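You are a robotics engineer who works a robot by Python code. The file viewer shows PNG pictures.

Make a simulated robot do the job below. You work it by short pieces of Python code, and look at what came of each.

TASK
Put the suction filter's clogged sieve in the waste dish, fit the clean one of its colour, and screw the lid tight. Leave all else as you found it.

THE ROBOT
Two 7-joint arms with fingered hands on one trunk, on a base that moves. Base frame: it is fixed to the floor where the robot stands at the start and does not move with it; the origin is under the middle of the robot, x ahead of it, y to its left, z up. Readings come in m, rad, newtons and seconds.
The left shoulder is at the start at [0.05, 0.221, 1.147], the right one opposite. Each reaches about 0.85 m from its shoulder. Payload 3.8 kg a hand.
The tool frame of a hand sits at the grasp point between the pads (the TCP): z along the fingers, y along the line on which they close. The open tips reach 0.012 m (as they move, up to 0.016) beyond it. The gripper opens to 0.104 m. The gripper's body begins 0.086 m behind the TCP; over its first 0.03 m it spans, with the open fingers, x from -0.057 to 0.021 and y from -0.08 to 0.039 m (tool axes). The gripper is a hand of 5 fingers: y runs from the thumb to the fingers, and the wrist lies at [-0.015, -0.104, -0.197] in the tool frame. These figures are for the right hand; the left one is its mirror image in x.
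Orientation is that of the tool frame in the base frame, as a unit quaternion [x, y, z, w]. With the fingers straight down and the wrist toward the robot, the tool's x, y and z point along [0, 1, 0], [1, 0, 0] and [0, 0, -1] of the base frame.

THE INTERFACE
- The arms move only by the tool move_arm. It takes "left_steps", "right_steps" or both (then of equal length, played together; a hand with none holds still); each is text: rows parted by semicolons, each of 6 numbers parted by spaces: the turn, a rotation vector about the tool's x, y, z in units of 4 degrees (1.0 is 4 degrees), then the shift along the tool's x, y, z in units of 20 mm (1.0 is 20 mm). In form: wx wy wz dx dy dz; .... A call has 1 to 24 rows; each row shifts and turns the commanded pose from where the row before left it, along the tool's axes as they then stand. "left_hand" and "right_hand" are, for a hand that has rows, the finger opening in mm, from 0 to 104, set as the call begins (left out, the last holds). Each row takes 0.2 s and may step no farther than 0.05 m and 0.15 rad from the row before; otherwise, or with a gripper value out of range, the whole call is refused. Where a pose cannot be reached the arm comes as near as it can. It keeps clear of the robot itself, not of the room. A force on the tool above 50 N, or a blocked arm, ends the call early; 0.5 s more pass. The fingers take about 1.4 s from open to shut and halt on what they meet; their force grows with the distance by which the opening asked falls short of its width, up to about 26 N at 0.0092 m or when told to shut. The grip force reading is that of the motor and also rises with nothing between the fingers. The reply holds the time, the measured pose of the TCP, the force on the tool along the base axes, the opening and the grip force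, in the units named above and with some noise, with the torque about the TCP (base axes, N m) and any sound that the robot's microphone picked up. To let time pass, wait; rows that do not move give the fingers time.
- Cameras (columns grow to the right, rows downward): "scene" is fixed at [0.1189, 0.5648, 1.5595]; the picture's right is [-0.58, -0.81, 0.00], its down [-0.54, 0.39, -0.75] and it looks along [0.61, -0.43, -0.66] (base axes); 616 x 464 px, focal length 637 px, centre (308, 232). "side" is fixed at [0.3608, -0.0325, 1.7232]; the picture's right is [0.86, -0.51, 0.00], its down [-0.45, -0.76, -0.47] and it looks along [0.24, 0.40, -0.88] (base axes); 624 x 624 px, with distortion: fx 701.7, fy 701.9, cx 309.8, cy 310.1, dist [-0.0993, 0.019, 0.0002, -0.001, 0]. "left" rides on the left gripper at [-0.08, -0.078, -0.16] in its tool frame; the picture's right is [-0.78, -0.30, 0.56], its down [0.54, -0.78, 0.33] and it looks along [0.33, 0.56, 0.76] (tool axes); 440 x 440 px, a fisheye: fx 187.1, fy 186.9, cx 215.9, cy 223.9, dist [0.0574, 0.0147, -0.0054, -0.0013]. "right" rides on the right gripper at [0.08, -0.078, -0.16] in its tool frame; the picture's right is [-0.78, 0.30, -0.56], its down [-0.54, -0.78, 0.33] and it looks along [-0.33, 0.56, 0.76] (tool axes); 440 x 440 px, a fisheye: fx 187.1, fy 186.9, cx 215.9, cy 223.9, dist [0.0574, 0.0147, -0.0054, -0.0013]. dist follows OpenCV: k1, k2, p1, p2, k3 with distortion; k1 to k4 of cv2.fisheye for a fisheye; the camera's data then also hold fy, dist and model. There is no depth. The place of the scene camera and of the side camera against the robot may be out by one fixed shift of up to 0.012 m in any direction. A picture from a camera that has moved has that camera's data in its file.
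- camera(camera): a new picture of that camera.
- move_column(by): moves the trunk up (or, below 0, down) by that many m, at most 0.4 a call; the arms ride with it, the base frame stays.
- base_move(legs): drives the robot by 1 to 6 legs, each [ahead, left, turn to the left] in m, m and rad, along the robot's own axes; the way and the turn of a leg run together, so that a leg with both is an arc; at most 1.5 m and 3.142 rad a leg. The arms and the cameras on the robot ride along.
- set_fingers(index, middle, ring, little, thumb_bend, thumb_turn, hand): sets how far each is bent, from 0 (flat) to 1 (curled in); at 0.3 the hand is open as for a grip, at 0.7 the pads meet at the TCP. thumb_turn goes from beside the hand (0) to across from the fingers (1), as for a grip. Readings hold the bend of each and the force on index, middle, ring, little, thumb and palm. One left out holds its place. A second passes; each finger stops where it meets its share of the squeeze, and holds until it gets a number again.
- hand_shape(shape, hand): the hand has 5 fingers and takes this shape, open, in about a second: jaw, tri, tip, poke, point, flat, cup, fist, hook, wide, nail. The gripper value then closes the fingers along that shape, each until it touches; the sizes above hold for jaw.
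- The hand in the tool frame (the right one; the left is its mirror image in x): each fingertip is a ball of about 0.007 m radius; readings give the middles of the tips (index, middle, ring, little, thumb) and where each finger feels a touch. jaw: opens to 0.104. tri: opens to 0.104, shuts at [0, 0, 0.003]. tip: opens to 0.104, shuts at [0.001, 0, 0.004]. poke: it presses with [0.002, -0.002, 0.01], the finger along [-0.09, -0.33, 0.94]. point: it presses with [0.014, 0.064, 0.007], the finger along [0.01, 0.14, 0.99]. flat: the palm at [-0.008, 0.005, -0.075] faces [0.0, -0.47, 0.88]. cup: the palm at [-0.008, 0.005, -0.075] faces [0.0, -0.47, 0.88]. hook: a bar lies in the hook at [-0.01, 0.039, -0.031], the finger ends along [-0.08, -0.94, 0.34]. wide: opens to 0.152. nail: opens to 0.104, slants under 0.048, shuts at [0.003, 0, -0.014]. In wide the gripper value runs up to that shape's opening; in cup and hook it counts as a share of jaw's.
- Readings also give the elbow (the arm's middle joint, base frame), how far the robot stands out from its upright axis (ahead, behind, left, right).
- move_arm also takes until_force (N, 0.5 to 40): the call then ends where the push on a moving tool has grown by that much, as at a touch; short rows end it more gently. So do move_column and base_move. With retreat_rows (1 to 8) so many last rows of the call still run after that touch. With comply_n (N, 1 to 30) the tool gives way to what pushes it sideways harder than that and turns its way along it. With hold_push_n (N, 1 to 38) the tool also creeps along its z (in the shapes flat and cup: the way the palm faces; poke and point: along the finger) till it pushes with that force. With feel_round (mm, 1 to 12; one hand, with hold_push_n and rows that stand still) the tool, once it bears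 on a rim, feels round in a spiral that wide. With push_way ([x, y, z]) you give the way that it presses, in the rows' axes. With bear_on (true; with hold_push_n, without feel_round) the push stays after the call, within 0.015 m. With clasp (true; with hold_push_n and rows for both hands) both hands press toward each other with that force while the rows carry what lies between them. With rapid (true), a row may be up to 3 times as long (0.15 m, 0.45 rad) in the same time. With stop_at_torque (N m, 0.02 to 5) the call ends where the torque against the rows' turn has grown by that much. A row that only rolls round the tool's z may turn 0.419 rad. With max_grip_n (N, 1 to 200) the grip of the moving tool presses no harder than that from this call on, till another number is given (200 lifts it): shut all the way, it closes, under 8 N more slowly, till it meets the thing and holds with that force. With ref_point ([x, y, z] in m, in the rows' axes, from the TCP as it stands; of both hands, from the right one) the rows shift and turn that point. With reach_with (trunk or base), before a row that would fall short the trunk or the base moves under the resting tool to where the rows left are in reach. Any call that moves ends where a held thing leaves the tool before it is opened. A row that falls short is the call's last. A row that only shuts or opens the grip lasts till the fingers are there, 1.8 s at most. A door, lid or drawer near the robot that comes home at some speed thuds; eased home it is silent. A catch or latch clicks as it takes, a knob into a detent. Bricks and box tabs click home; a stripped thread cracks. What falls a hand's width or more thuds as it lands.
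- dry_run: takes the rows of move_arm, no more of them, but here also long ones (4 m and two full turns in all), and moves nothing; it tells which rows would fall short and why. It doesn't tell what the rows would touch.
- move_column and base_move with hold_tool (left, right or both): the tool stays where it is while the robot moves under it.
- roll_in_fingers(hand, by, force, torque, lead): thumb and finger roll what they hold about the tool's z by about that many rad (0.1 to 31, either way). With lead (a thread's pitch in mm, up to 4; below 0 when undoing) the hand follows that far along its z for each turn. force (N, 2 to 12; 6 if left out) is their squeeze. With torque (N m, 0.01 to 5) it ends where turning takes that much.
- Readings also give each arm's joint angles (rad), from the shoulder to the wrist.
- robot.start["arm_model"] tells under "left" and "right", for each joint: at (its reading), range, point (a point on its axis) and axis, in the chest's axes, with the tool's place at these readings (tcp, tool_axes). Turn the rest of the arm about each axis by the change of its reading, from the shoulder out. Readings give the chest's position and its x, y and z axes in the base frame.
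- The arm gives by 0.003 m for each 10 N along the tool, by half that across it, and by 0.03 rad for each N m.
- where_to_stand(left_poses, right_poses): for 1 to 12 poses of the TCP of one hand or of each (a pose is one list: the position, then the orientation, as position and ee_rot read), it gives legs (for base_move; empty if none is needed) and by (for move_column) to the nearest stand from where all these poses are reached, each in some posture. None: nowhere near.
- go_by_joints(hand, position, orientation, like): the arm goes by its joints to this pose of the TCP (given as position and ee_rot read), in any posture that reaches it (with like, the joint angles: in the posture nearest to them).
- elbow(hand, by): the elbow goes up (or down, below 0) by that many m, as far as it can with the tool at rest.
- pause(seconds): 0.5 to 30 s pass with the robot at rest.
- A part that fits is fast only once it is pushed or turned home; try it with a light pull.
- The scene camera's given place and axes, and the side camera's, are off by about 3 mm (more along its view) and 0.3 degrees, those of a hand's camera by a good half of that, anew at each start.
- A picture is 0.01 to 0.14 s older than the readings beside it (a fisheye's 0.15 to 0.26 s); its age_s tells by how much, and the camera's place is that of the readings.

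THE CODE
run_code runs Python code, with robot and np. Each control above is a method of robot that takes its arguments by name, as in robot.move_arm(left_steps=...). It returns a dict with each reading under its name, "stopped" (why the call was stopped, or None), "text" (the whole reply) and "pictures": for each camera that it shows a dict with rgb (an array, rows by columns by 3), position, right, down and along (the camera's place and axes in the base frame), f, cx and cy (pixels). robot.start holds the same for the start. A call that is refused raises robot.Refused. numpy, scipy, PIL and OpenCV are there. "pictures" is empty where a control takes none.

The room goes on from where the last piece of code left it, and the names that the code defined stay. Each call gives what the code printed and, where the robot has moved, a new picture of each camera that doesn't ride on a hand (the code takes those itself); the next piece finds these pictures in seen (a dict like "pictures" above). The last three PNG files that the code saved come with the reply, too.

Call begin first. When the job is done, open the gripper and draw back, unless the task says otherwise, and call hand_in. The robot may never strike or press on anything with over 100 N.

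Request:
begin()

```text
The code runs in /workdir/runs/start0.
t: 0.0
left_position: [0.3411, 0.3868, 1.0642]
left_ee_rot: [0.707, 0.707, 0.001, -0.001]
left_force: [0.4, 0.3, 0.7]
left_wrist_torque: [0.01, 0.01, 0.02]
left_width: 0.1034
left_grip_force: 0.1
left_shape: jaw
left_bend: [0.3, 0.3, 0.3, 0.3, 0.3, 0.97]
left_finger forces: [0.0, 0.0, 0.0, 0.0, 0.0, 0.1]
left_fingertips: [[-0.0069, 0.0583, 0.0036], [0.0112, 0.0586, 0.0039], [0.028, 0.0597, 0.0], [0.0432, 0.0565, -0.0201], [0.0001, -0.0589, 0.0019]]
left_joint angles: [-0.559, 1.117, 1.325, 2.395, 1.473, -1.613, 0.379]
left_elbow: [-0.0088, 0.495, 1.0636]
right_position: [0.424, 0.0768, 1.1594]
right_ee_rot: [0.707, 0.707, 0.0, 0.0]
right_force: [-0.4, -0.3, -0.3]
right_wrist_torque: [0.0, -0.01, 0.0]
right_width: 0.1034
right_grip_force: 0.1
right_shape: jaw
right_bend: [0.3, 0.3, 0.3, 0.3, 0.3, 0.97]
right_finger forces: [0.0, 0.1, 0.0, 0.0, 0.0, 0.0]
right_fingertips: [[0.0057, 0.0587, 0.0025], [-0.011, 0.0599, 0.0038], [-0.0283, 0.0589, 0.0], [-0.0435, 0.0573, -0.0188], [-0.0005, -0.0594, 0.0013]]
right_joint angles: [2.238, 0.237, -1.438, 1.752, -1.667, 1.693, -1.641]
right_elbow: [0.2998, -0.2595, 1.2976]
trunk travel left (down, up): [-0.225, 0.231]
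robot x, y, heading: [0.0, -0.0013, -0.002]
stands out: [0.5, 0.316, 0.562, 0.317]
chest position: [0.0126, 0.0007, 1.1533]
chest axes: [[0.99, 0.0, -0.141], [0.0, 1.0, -0.0001], [0.141, 0.0001, 0.99]]
at 0 s; pictures: scene, side
```

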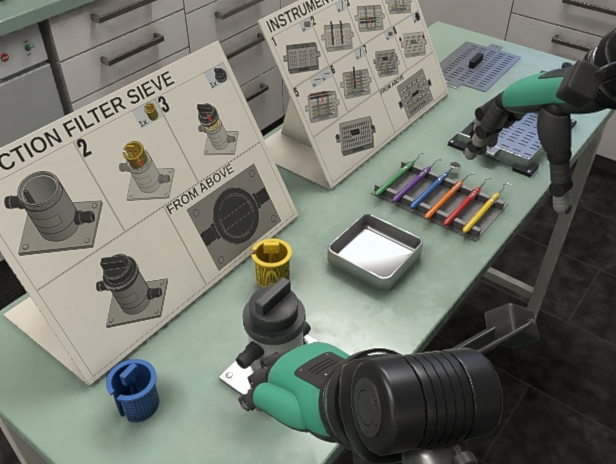

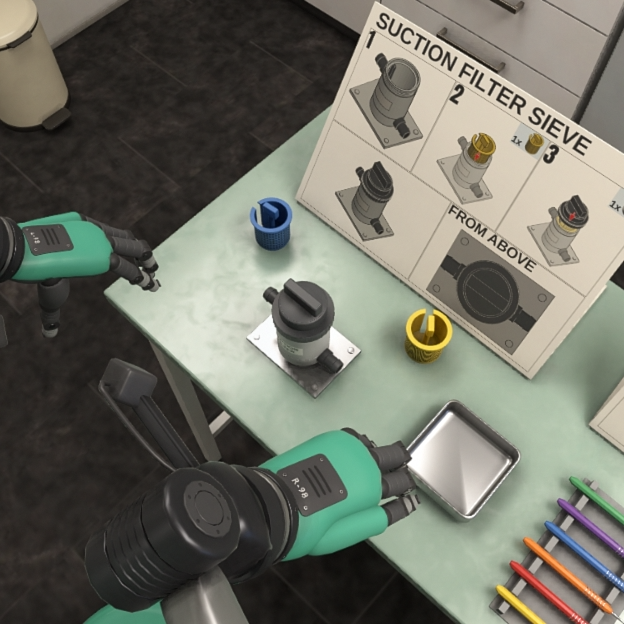

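```python
from PIL import Image
import cv2, json
print(robot.start.keys())
for k,v in robot.start['pictures'].items():
    print(k,{a:(b if a!='rgb' else b.shape) for a,b in v.items()})
print(robot.start['arm_model'])
def save(p,name,box=None,s=2):
    im=Image.fromarray(p['rgb'].astype(np.uint8))
    if box: im=im.crop(box)
    im=im.resize((int(im.width*s),int(im.height*s)),Image.BICUBIC); im.save(name)
P0=robot.start['pictures']
save(P0['side'],'a.png',(320,0,624,380),3.5)
save(P0['scene'],'b.png',(0,30,330,440),3)
save(P0['side'],'c.png',(220,170,540,540),3.5)
```

```text
dict_keys(['stopped', 'text', 't', 'left_position', 'left_ee_rot', 'left_force', 'left_wrist_torque', 'left_width', 'left_grip_force', 'left_shape', 'left_bend', 'left_finger forces', 'left_fingertips', 'left_joint angles', 'left_elbow', 'right_position', 'right_ee_rot', 'right_force', 'right_wrist_torque', 'right_width', 'right_grip_force', 'right_shape', 'right_bend', 'right_finger forces', 'right_fingertips', 'right_joint angles', 'right_elbow', 'trunk travel left (down, up)', 'robot x, y, heading', 'stands out', 'chest position', 'chest axes', 'pictures', 'arm_model'])
scene {'position': array([0.1189, 0.5648, 1.5595]), 'right': array([-0.5811, -0.8138,  0.    ]), 'down': array([-0.5406,  0.386 , -0.7475]), 'along': array([ 0.6083, -0.4344, -0.6643]), 'f': 637.4, 'cx': 308.0, 'cy': 232.0, 'age_s': 0.096, 'rgb': (464, 616, 3)}
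right {'position': array([0.3477, 0.1554, 1.3193]), 'right': array([ 0.2974, -0.7748,  0.558 ]), 'down': array([-0.7764, -0.5363, -0.331 ]), 'along': array([ 0.5558, -0.3348, -0.761 ]), 'f': 187.1, 'cx': 215.9, 'cy': 223.9, 'fy': 186.9, 'dist': array([ 0.0574,  0.0147, -0.0054, -0.0013]), 'model': 'fisheye', 'age_s': 0.197, 'rgb': (440, 440, 3)}
left {'position': array([0.2621, 0.3071, 1.2235]), 'right': array([-0.2986, -0.7752, -0.5567]), 'down': array([-0.7759,  0.5368, -0.3314]), 'along': array([ 0.5557,  0.333 , -0.7617]), 'f': 187.1, 'cx': 215.9, 'cy': 223.9, 'fy': 186.9, 'dist': array([ 0.0574,  0.0147, -0.0054, -0.0013]), 'model': 'fisheye', 'age_s': 0.245, 'rgb': (440, 440, 3)}
side {'position': array([ 0.3608, -0.0325,  1.7232]), 'right': array([ 0.8614, -0.5079,  0.    ]), 'down': array([-0.4494, -0.7621, -0.466 ]), 'along': array([ 0.2367,  0.4014, -0.8848]), 'f': 701.7, 'cx': 309.8, 'cy': 310.1, 'fy': 701.9, 'dist': array([-0.0993,  0.019 ,  0.0002, -0.001 ,  0.    ]), 'model': 'radial', 'age_s': 0.054, 'rgb': (624, 624, 3)}
{'left': {'at': [-0.55903, 1.11684, 1.32488, 2.39477, 1.47253, -1.61321, 0.37926], 'range': [[-1.15192, 2.96706], [-0.40143, 2.56563], [-2.56563, 2.56563], [0.03491, 2.51327], [-2.86234, 2.86234], [-2.00713, 2.00713], [-3.00197, 3.00197]], 'point': [[0.0398, 0.1519, 0.0003], [0.0398, 0.221, 0.0003], [0.0194, 0.2997, -0.0323], [-0.0084, 0.496, -0.0902], [0.067, 0.4844, -0.0123], [0.2064, 0.4017, 0.1409], [0.2454, 0.4017, 0.1021]], 'axis': [[0.0, -1.0, -0.0001], [0.8478, 0.0001, -0.5303], [0.2325, -0.8988, 0.3716], [0.7063, -0.1066, -0.6998], [-0.6248, 0.3708, -0.6871], [-0.2618, -0.9286, -0.263], [-0.7085, -0.0001, 0.7058]], 'slides': [False, False, False, False, False, False, False], 'tcp': [0.3376, 0.3867, -0.0396], 'tool_axes': [[0.0006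, 1.0, 0.0008], [0.99, -0.0007, 0.1411], [0.1411, 0.0007, -0.99]]}, 'right': {'at': [2.23769, 0.23806, -1.43885, 1.75283, -1.66696, 1.69279, -1.64096], 'range': [[-1.15192, 2.96706], [-0.40143, 2.56563], [-2.56563, 2.56563], [0.03491, 2.51327], [-2.86234, 2.86234], [-2.00713, 2.00713], [-3.00197, 3.00197]], 'point': [[0.0398, -0.1522, 0.0002], [0.0398, -0.2212, 0.0002], [0.1066, -0.2419, 0.0529], [0.2657, -0.2616, 0.1831], [0.2845, -0.1594, 0.2161], [0.2762, 0.0614, 0.2463], [0.3151, 0.0614, 0.2074]], 'axis': [[0.0, -1.0, -0.0001], [0.6187, 0.0001, -0.7856], [0.7635, -0.2359, 0.6012], [-0.6377, -0.1279, 0.7596], [-0.0376, 0.9901, 0.1352], [-0.7045, 0.0697, -0.7062], [0.708, 0.0005, -0.7062]], 'slides': [False, False, False, False, False, False, False], 'tcp': [0.4072, 0.0765, 0.0657], 'tool_axes': [[-0.0006, 1.0, 0.0001], [0.9901, 0.0006, 0.1404], [0.1404, 0.0002, -0.9901]]}}
at 0 s; pictures: a.png, b.png, c.png
```

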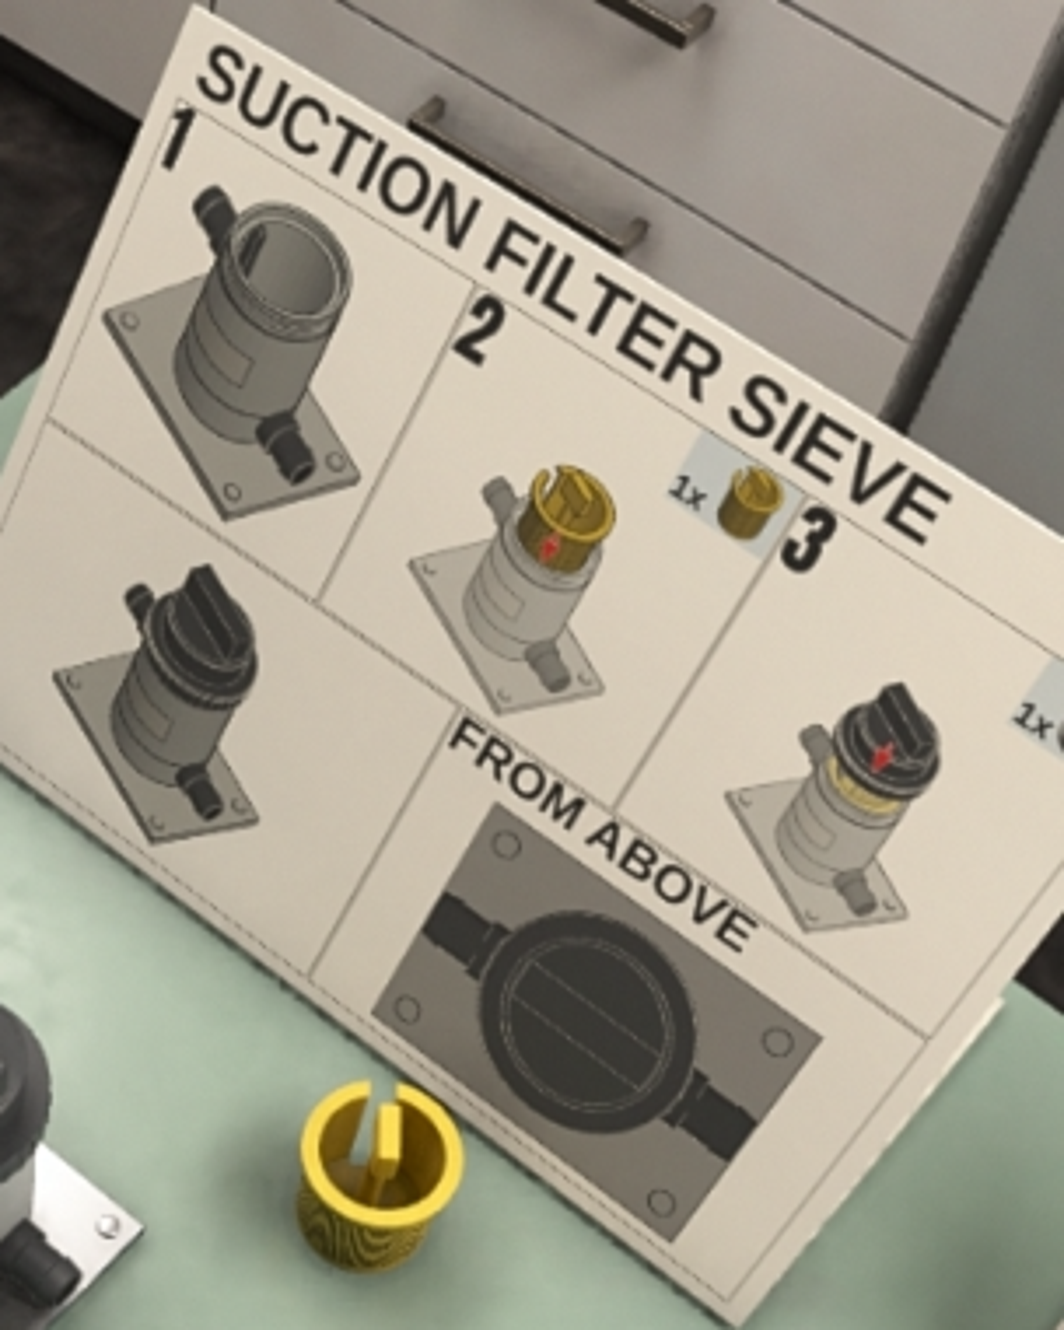

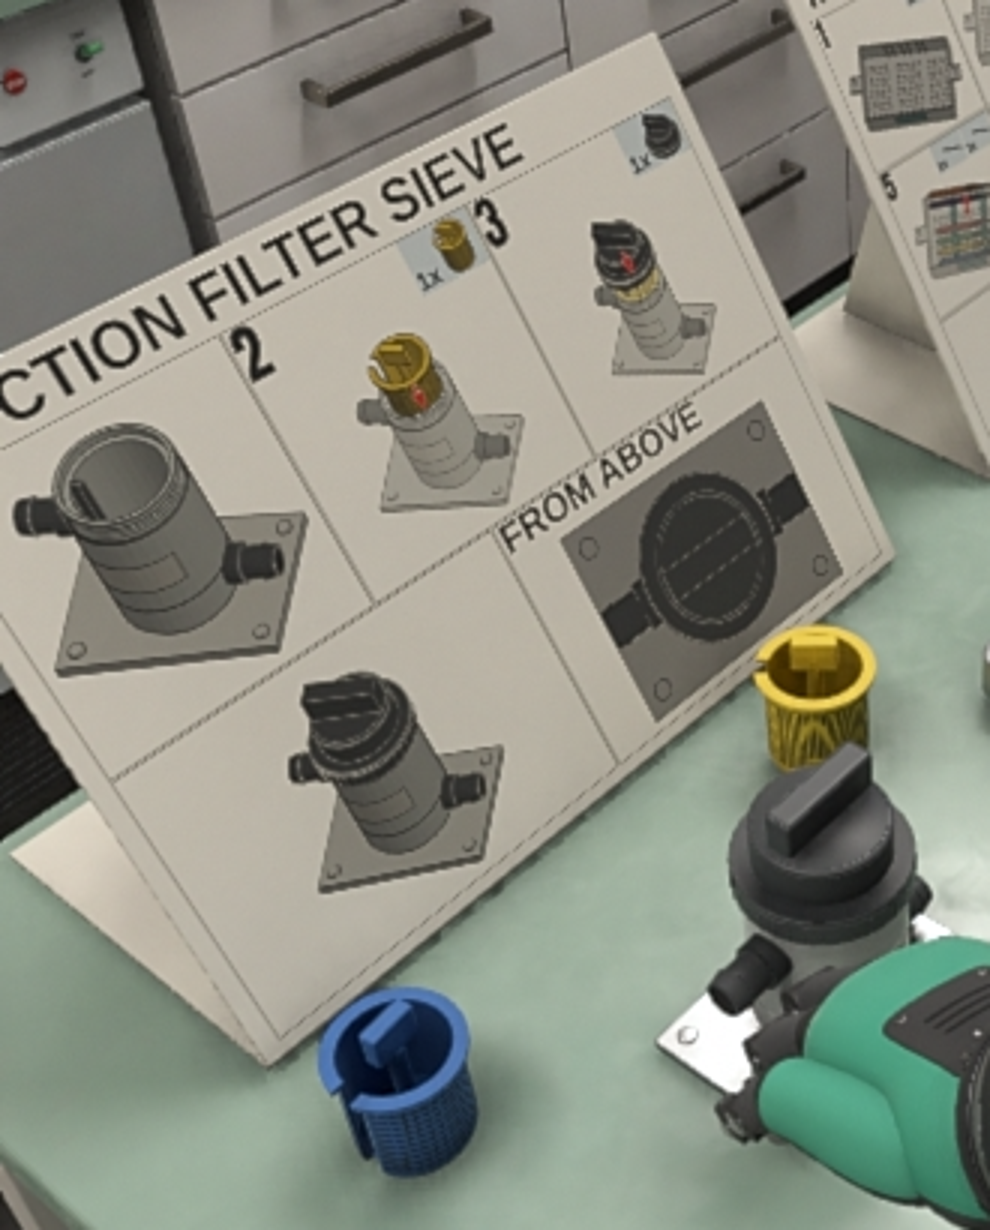

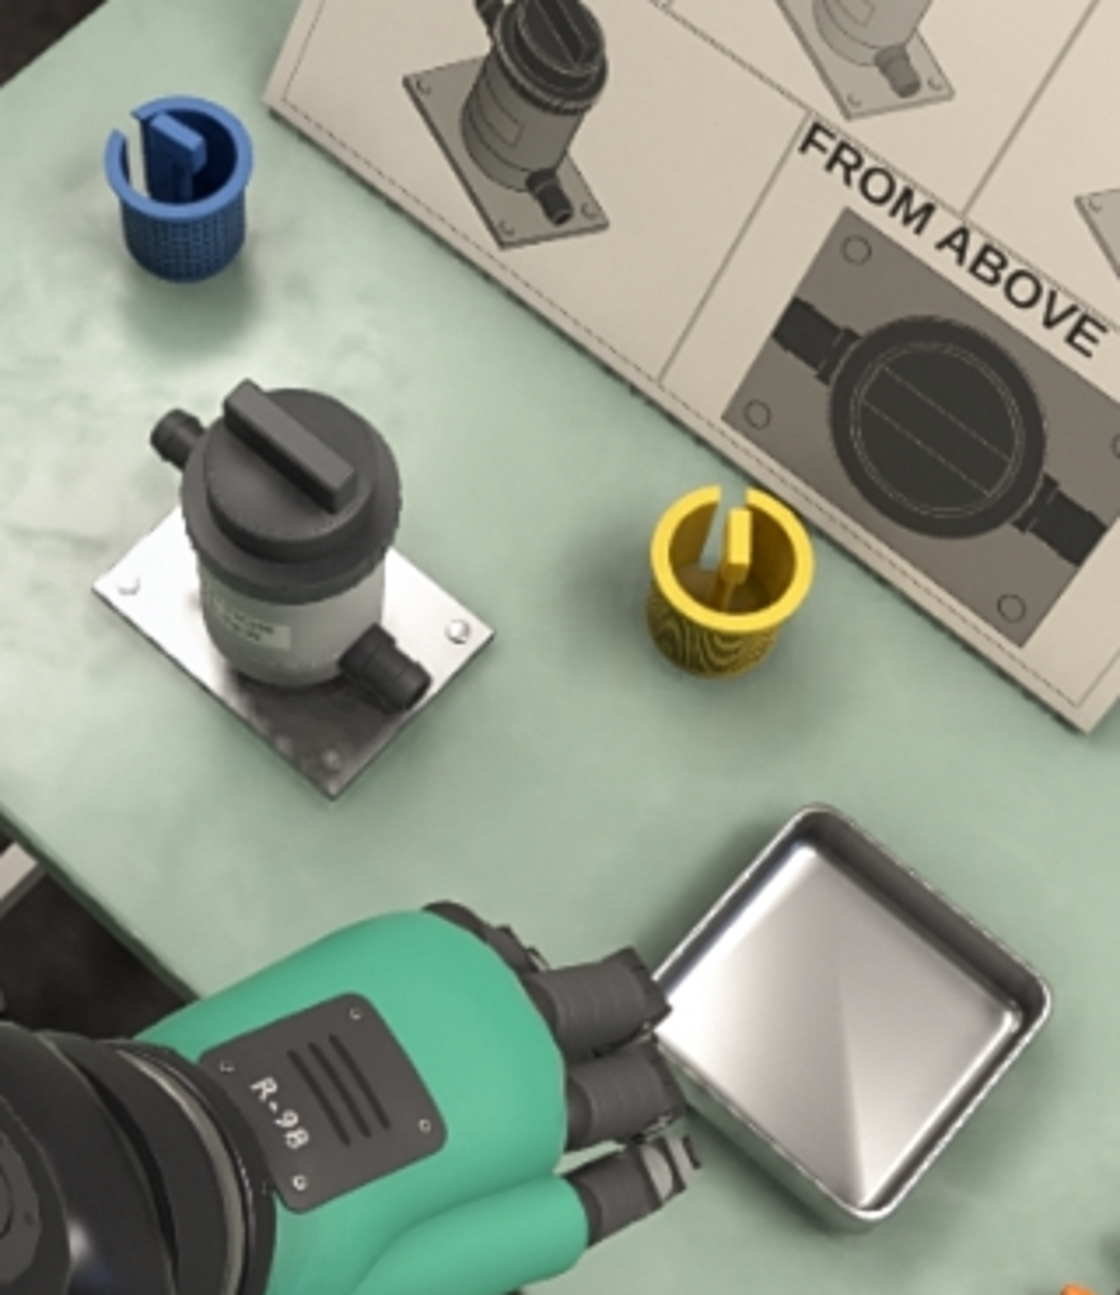

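```python
from scipy.spatial.transform import Rotation as Rot
from scipy.optimize import least_squares
np.set_printoptions(precision=4,suppress=True,linewidth=160)
def Kof(p): return np.array([[p['f'],0,p['cx']],[0,p.get('fy',p['f']),p['cy']],[0,0,1.]])
def Rof(p):
    M=np.array([p['right'],p['down'],p['along']],float)
    u,_,vt=np.linalg.svd(M); return u@vt
def ray(p,u,v):
    pt=np.array([[[u,v]]],float); m=p.get('model')
    if m=='fisheye': n=cv2.fisheye.undistortPoints(pt,Kof(p),np.array(p['dist'],float))[0,0]
    elif m=='radial': n=cv2.undistortPoints(pt,Kof(p),np.array(p['dist'],float))[0,0]
    else: n=np.array([(u-p['cx'])/p['f'],(v-p['cy'])/p['f']])
    d=Rof(p).T@np.array([n[0],n[1],1]); return np.array(p['position'],float),d/np.linalg.norm(d)
def proj(p,X):
    X=np.atleast_2d(np.array(X,float)); c=(X-np.array(p['position']))@Rof(p).T; m=p.get('model')
    if m=='fisheye':
        r=np.hypot(c[:,0],c[:,1]); th=np.arctan2(r,c[:,2]); k=p['dist']
        td=th*(1+k[0]*th**2+k[1]*th**4+k[2]*th**6+k[3]*th**8); n=c[:,:2]/np.maximum(r,1e-9)[:,None]*td[:,None]
    else:
        n=c[:,:2]/c[:,2:]
        if m=='radial':
            k1,k2,p1,p2,k3=p['dist']; r2=(n**2).sum(1); x,y=n.T; s=1+k1*r2+k2*r2**2+k3*r2**3
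            n=np.stack([x*s+2*p1*x*y+p2*(r2+2*x*x),y*s+p1*(r2+2*y*y)+2*p2*x*y],1)
    return n*np.array([p['f'],p.get('fy',p['f'])])+np.array([p['cx'],p['cy']])
def tri(*obs):
    A=np.zeros((3,3));b=np.zeros(3);rs=[]
    for p,u,v in obs:
        o,d=ray(p,u,v);M=np.eye(3)-np.outer(d,d);A+=M;b+=M@o;rs.append((o,M))
    X=np.linalg.solve(A,b); return X,np.array([np.linalg.norm(M@(X-o)) for o,M in rs])
def onz(p,u,v,z):
    o,d=ray(p,u,v); return o+d*(z-o[2])/d[2]
sc,sd=P0['scene'],P0['side']
def C(u,v): return (sd,220+(u+.5)/3.5-.5,170+(v+.5)/3.5-.5)
def B(u,v): return (sc,(u+.5)/3-.5,30+(v+.5)/3-.5)
print('lid bar top',tri(C(289,440),B(818,787)))
print('blue tab',tri(C(177,133),B(390,1022)))
print('yellow tab',tri(C(739,535),B(814,637)))
print('plate corner',tri(C(92,587),B(656,1043)))
print('plate screw',tri(C(128,583),B(687,1034)))
print('card corner',tri(C(263,101),B(270,1068)))
print('card corner r',tri(C(1088,735),B(894,555)))
save(P0['left'],'a.png',None,2.5); save(P0['right'],'b.png',None,2.5)
```

```text
lid bar top (array([0.5508, 0.3067, 1.0216]), array([0.0001, 0.0001]))
blue tab (array([0.598 , 0.4755, 0.9556]), array([0.0014, 0.0014]))
yellow tab (array([0.6847, 0.2249, 0.9563]), array([0.0005, 0.0005]))
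plate corner (array([0.5182, 0.369 , 0.9146]), array([0.0383, 0.0383]))
plate screw (array([0.5252, 0.3595, 0.9101]), array([0.0305, 0.0305]))
card corner (array([0.6578, 0.5157, 0.8892]), array([0.0014, 0.0014]))
card corner r (array([0.7789, 0.1142, 0.8873]), array([0.0001, 0.0001]))
at 0 s; pictures: a.png, b.png
```

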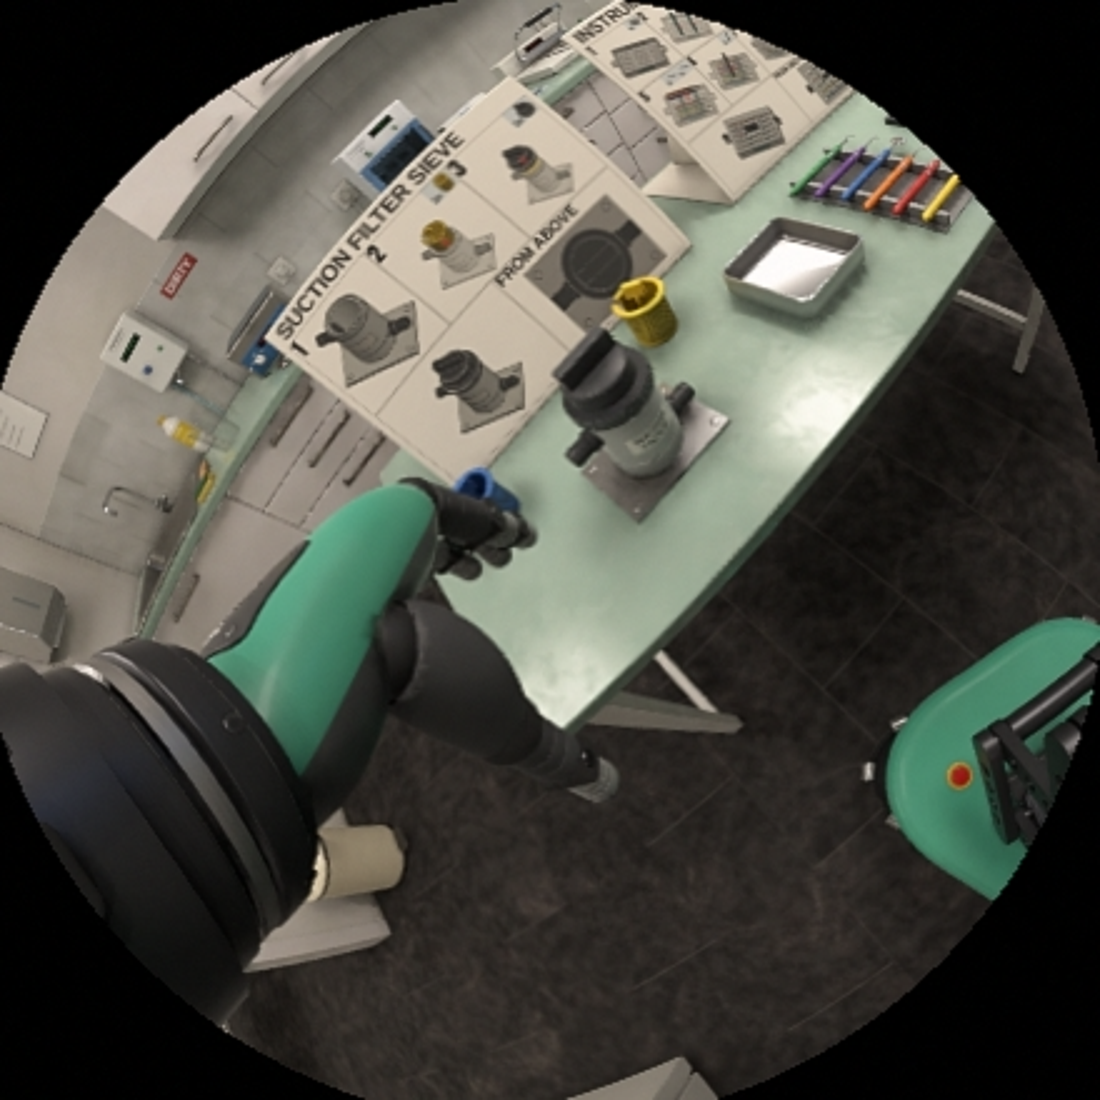

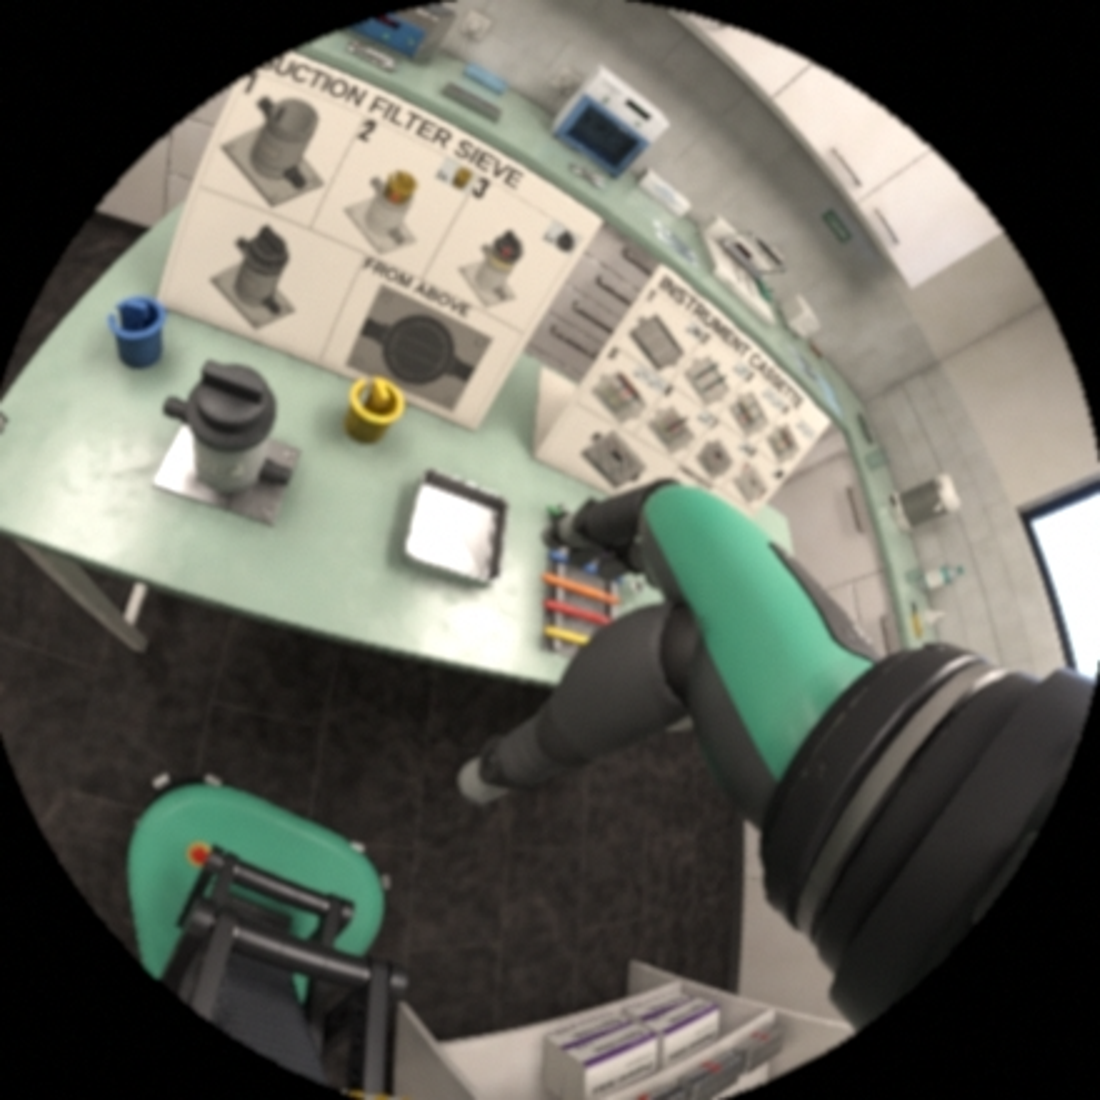

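```python
from PIL import ImageDraw
def zoom(p,name,c,half=50,s=10,pts=None,lines=None,grid=10,gamma=1.0):
    x0,y0=int(round(c[0]-half)),int(round(c[1]-half))
    a=p['rgb'].astype(np.float32)/255
    if gamma!=1: a=a**gamma
    im=Image.fromarray((a*255).astype(np.uint8)).crop((x0,y0,x0+2*half,y0+2*half)).resize((2*half*s,2*half*s),Image.BICUBIC)
    d=ImageDraw.Draw(im)
    T=lambda u,v:((u-x0+.5)*s,(v-y0+.5)*s)
    if grid:
        for u in range((x0//grid+1)*grid,x0+2*half,grid):
            d.line([T(u,y0-1),T(u,y0+1)],fill=(255,0,0)); d.text((T(u,y0)[0]+2,12),str(u),fill=(255,0,0))
        for v in range((y0//grid+1)*grid,y0+2*half,grid):
            d.line([T(x0-1,v),T(x0+1,v)],fill=(255,0,0)); d.text((14,T(x0,v)[1]-5),str(v),fill=(255,0,0))
        for u in range((x0//grid+1)*grid,x0+2*half,grid):
            for v in range((y0//grid+1)*grid,y0+2*half,grid):
                x,y=T(u,v); d.ellipse([x-1,y-1,x+1,y+1],fill=(255,0,0))
    if pts is not None:
        for u,v in proj(p,pts):
            x,y=T(u,v); d.ellipse([x-2,y-2,x+2,y+2],fill=(0,255,255))
    for L in (lines or []):
        d.line([T(u,v) for u,v in proj(p,L)],fill=(0,255,255),width=1)
    if name: im.save(name)
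    return im
zoom(sd,'a.png',(303,325),55,10,gamma=0.6)
zoom(sc,'b.png',(272,325),55,10,gamma=0.6)
zoom(P0['left'],'c.png',(250,170),45,12,gamma=0.6)
```

```text
at 0 s; pictures: a.png, b.png, c.png
```

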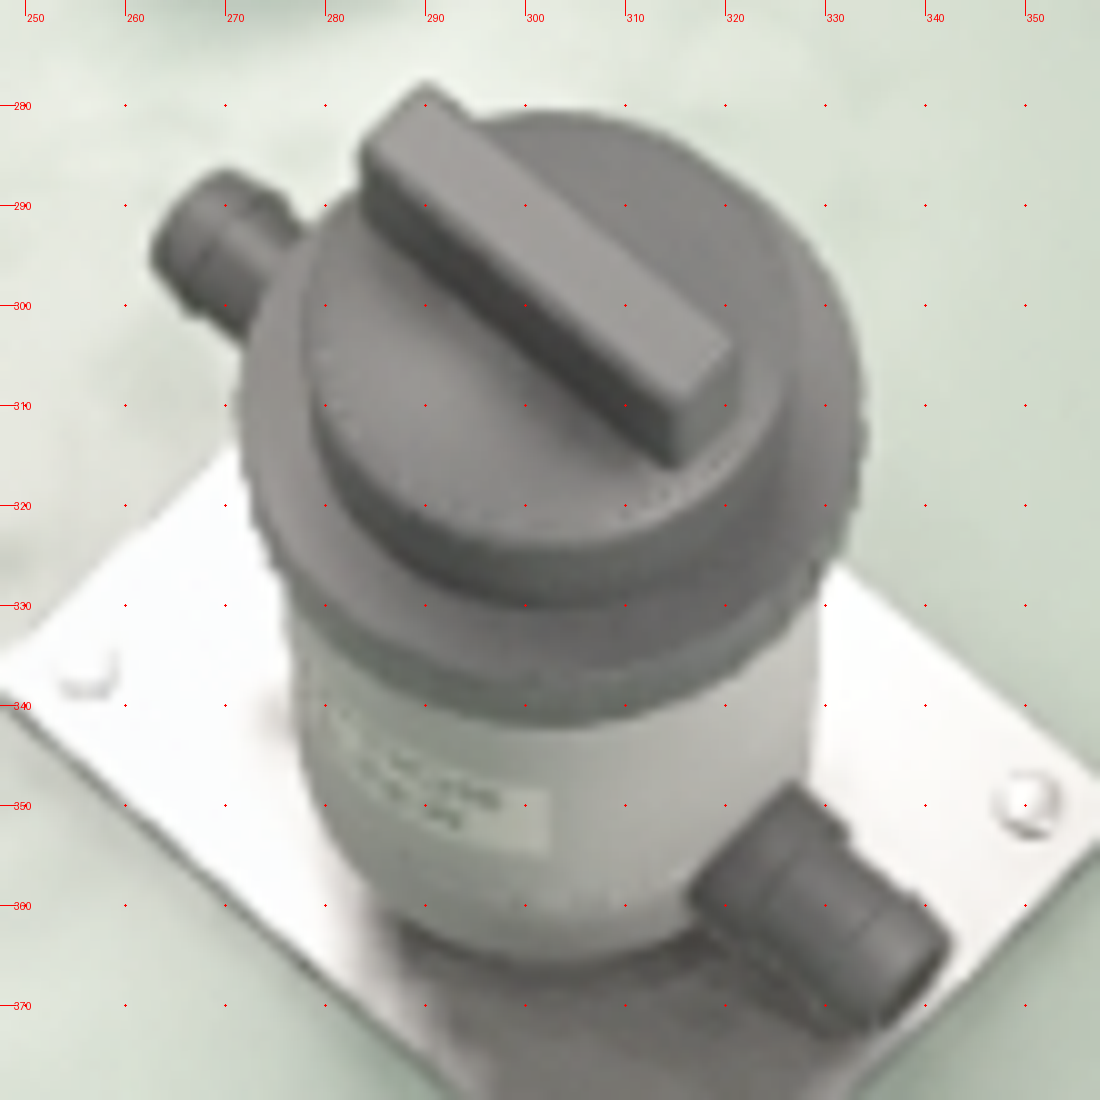

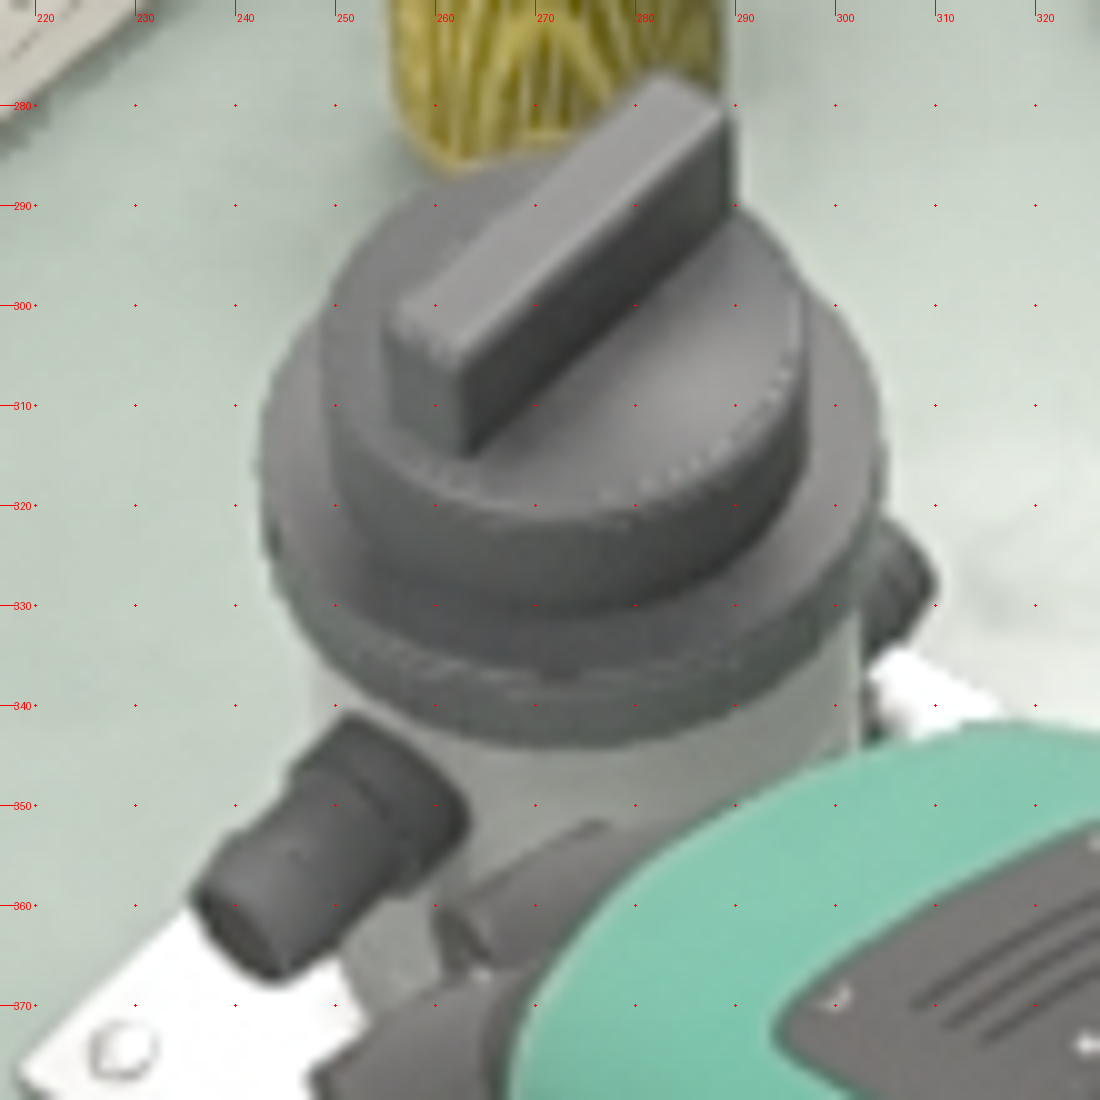

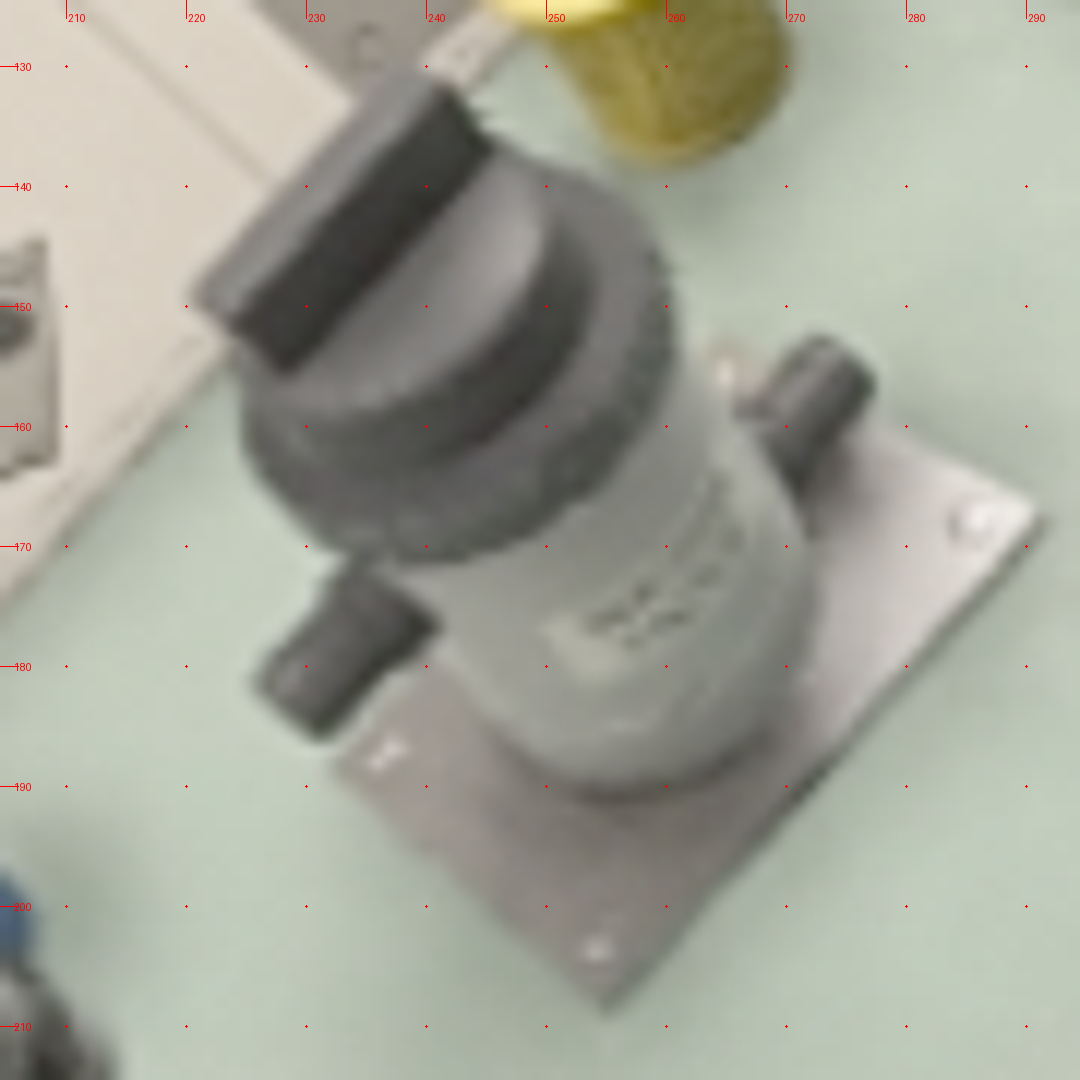

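```python
lf=P0['left']; rt=P0['right']
cs={'far-left':((290,277.5),(255,301),(220.5,149.5)),'near-left':((283.3,284.5),(262.5,306.5),(224,151.5)),'near-right':((314.8,310),(289.3,280.5),(241.5,131.5)),'far-right':((321.3,303.5),(282.5,276.3),(238,130))}
Q={}
for k,(a,b,c) in cs.items():
    X,e=tri((sd,*a),(sc,*b)); Q[k]=X; print(k,X,e,'left sees',proj(lf,X)[0],c)
print('near-left base',tri((sd,283.7,291),(sc,263,315.3)),'near-right base',tri((sd,314.7,316.3),(sc,289.8,290)))
print('len',np.linalg.norm(Q['near-left']-Q['near-right']),'wid',np.linalg.norm(Q['near-left']-Q['far-left']))
d=(Q['near-left']+Q['far-left']-Q['near-right']-Q['far-right'])/2; print('dir',np.degrees(np.arctan2(d[1],d[0])), sum(Q.values())/4)
def circ(c,r,z,n=60): 
    t=np.linspace(0,2*np.pi,n+1); return np.stack([c[0]+r*np.cos(t),c[1]+r*np.sin(t),z+0*t],1)
c0=sum(Q.values())/4
Ls=[circ(c0,.028,1.005),circ(c0,.036,.985),circ(c0,.036,.975),circ(c0,.032,.891)]
zoom(sd,'a.png',(303,325),55,10,gamma=0.6,lines=Ls)
zoom(sc,'b.png',(272,325),55,10,gamma=0.6,lines=Ls)
zoom(P0['left'],'c.png',(250,170),45,12,gamma=0.6,lines=Ls)
print('card top right',tri((sc,217.5,41),(lf,513/2.5,75/2.5),(rt,603/2.5,217/2.5)))
print('card top left',tri((sd,375.5,1),(lf,266/2.5,340/2.5)))
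for u,v in [(454,399),(521,455),(467,521),(405,460)]: print('dish',onz(sd,u,v,.917))
for u,v in [(104,293),(152,344),(460,622),(330,106)]: print('table',onz(sd,u,v,.887))
```

```text
far-left [0.5488 0.3319 1.025 ] [0.0008 0.0008] left sees [219.0556 144.0926] (220.5, 149.5)
near-left [0.5381 0.3287 1.0233] [0.0007 0.0007] left sees [222.8905 146.4627] (224, 151.5)
near-right [0.5527 0.2819 1.0241] [0.0001 0.0001] left sees [240.6243 126.3545] (241.5, 131.5)
far-right [0.5628 0.2849 1.0247] [0.0003 0.0003] left sees [236.9811 124.8468] (238, 130)
near-left base (array([0.5381, 0.3287, 1.0083]), array([0.0005, 0.0005])) near-right base (array([0.5525, 0.2819, 1.0084]), array([0.0003, 0.0003]))
len 0.04907309858136491 wid 0.011292820758771378
dir 106.95239008646429 [0.5506 0.3068 1.0243]
card top right (array([0.9254, 0.1554, 1.1417]), array([0.0021, 0.0046, 0.0041]))
card top left (array([0.8146, 0.572 , 1.1352]), array([0.0008, 0.0008]))
dish [0.6661 0.1376 0.917 ]
dish [0.6937 0.0388 0.917 ]
dish [0.5929 0.0096 0.917 ]
dish [0.5718 0.1052 0.917 ]
table [0.3542 0.5135 0.887 ]
table [0.3795 0.4091 0.887 ]
table [ 0.5294 -0.0762  0.887 ]
table [0.8008 0.6496 0.887 ]
at 0 s; pictures: a.png, b.png, c.png
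```

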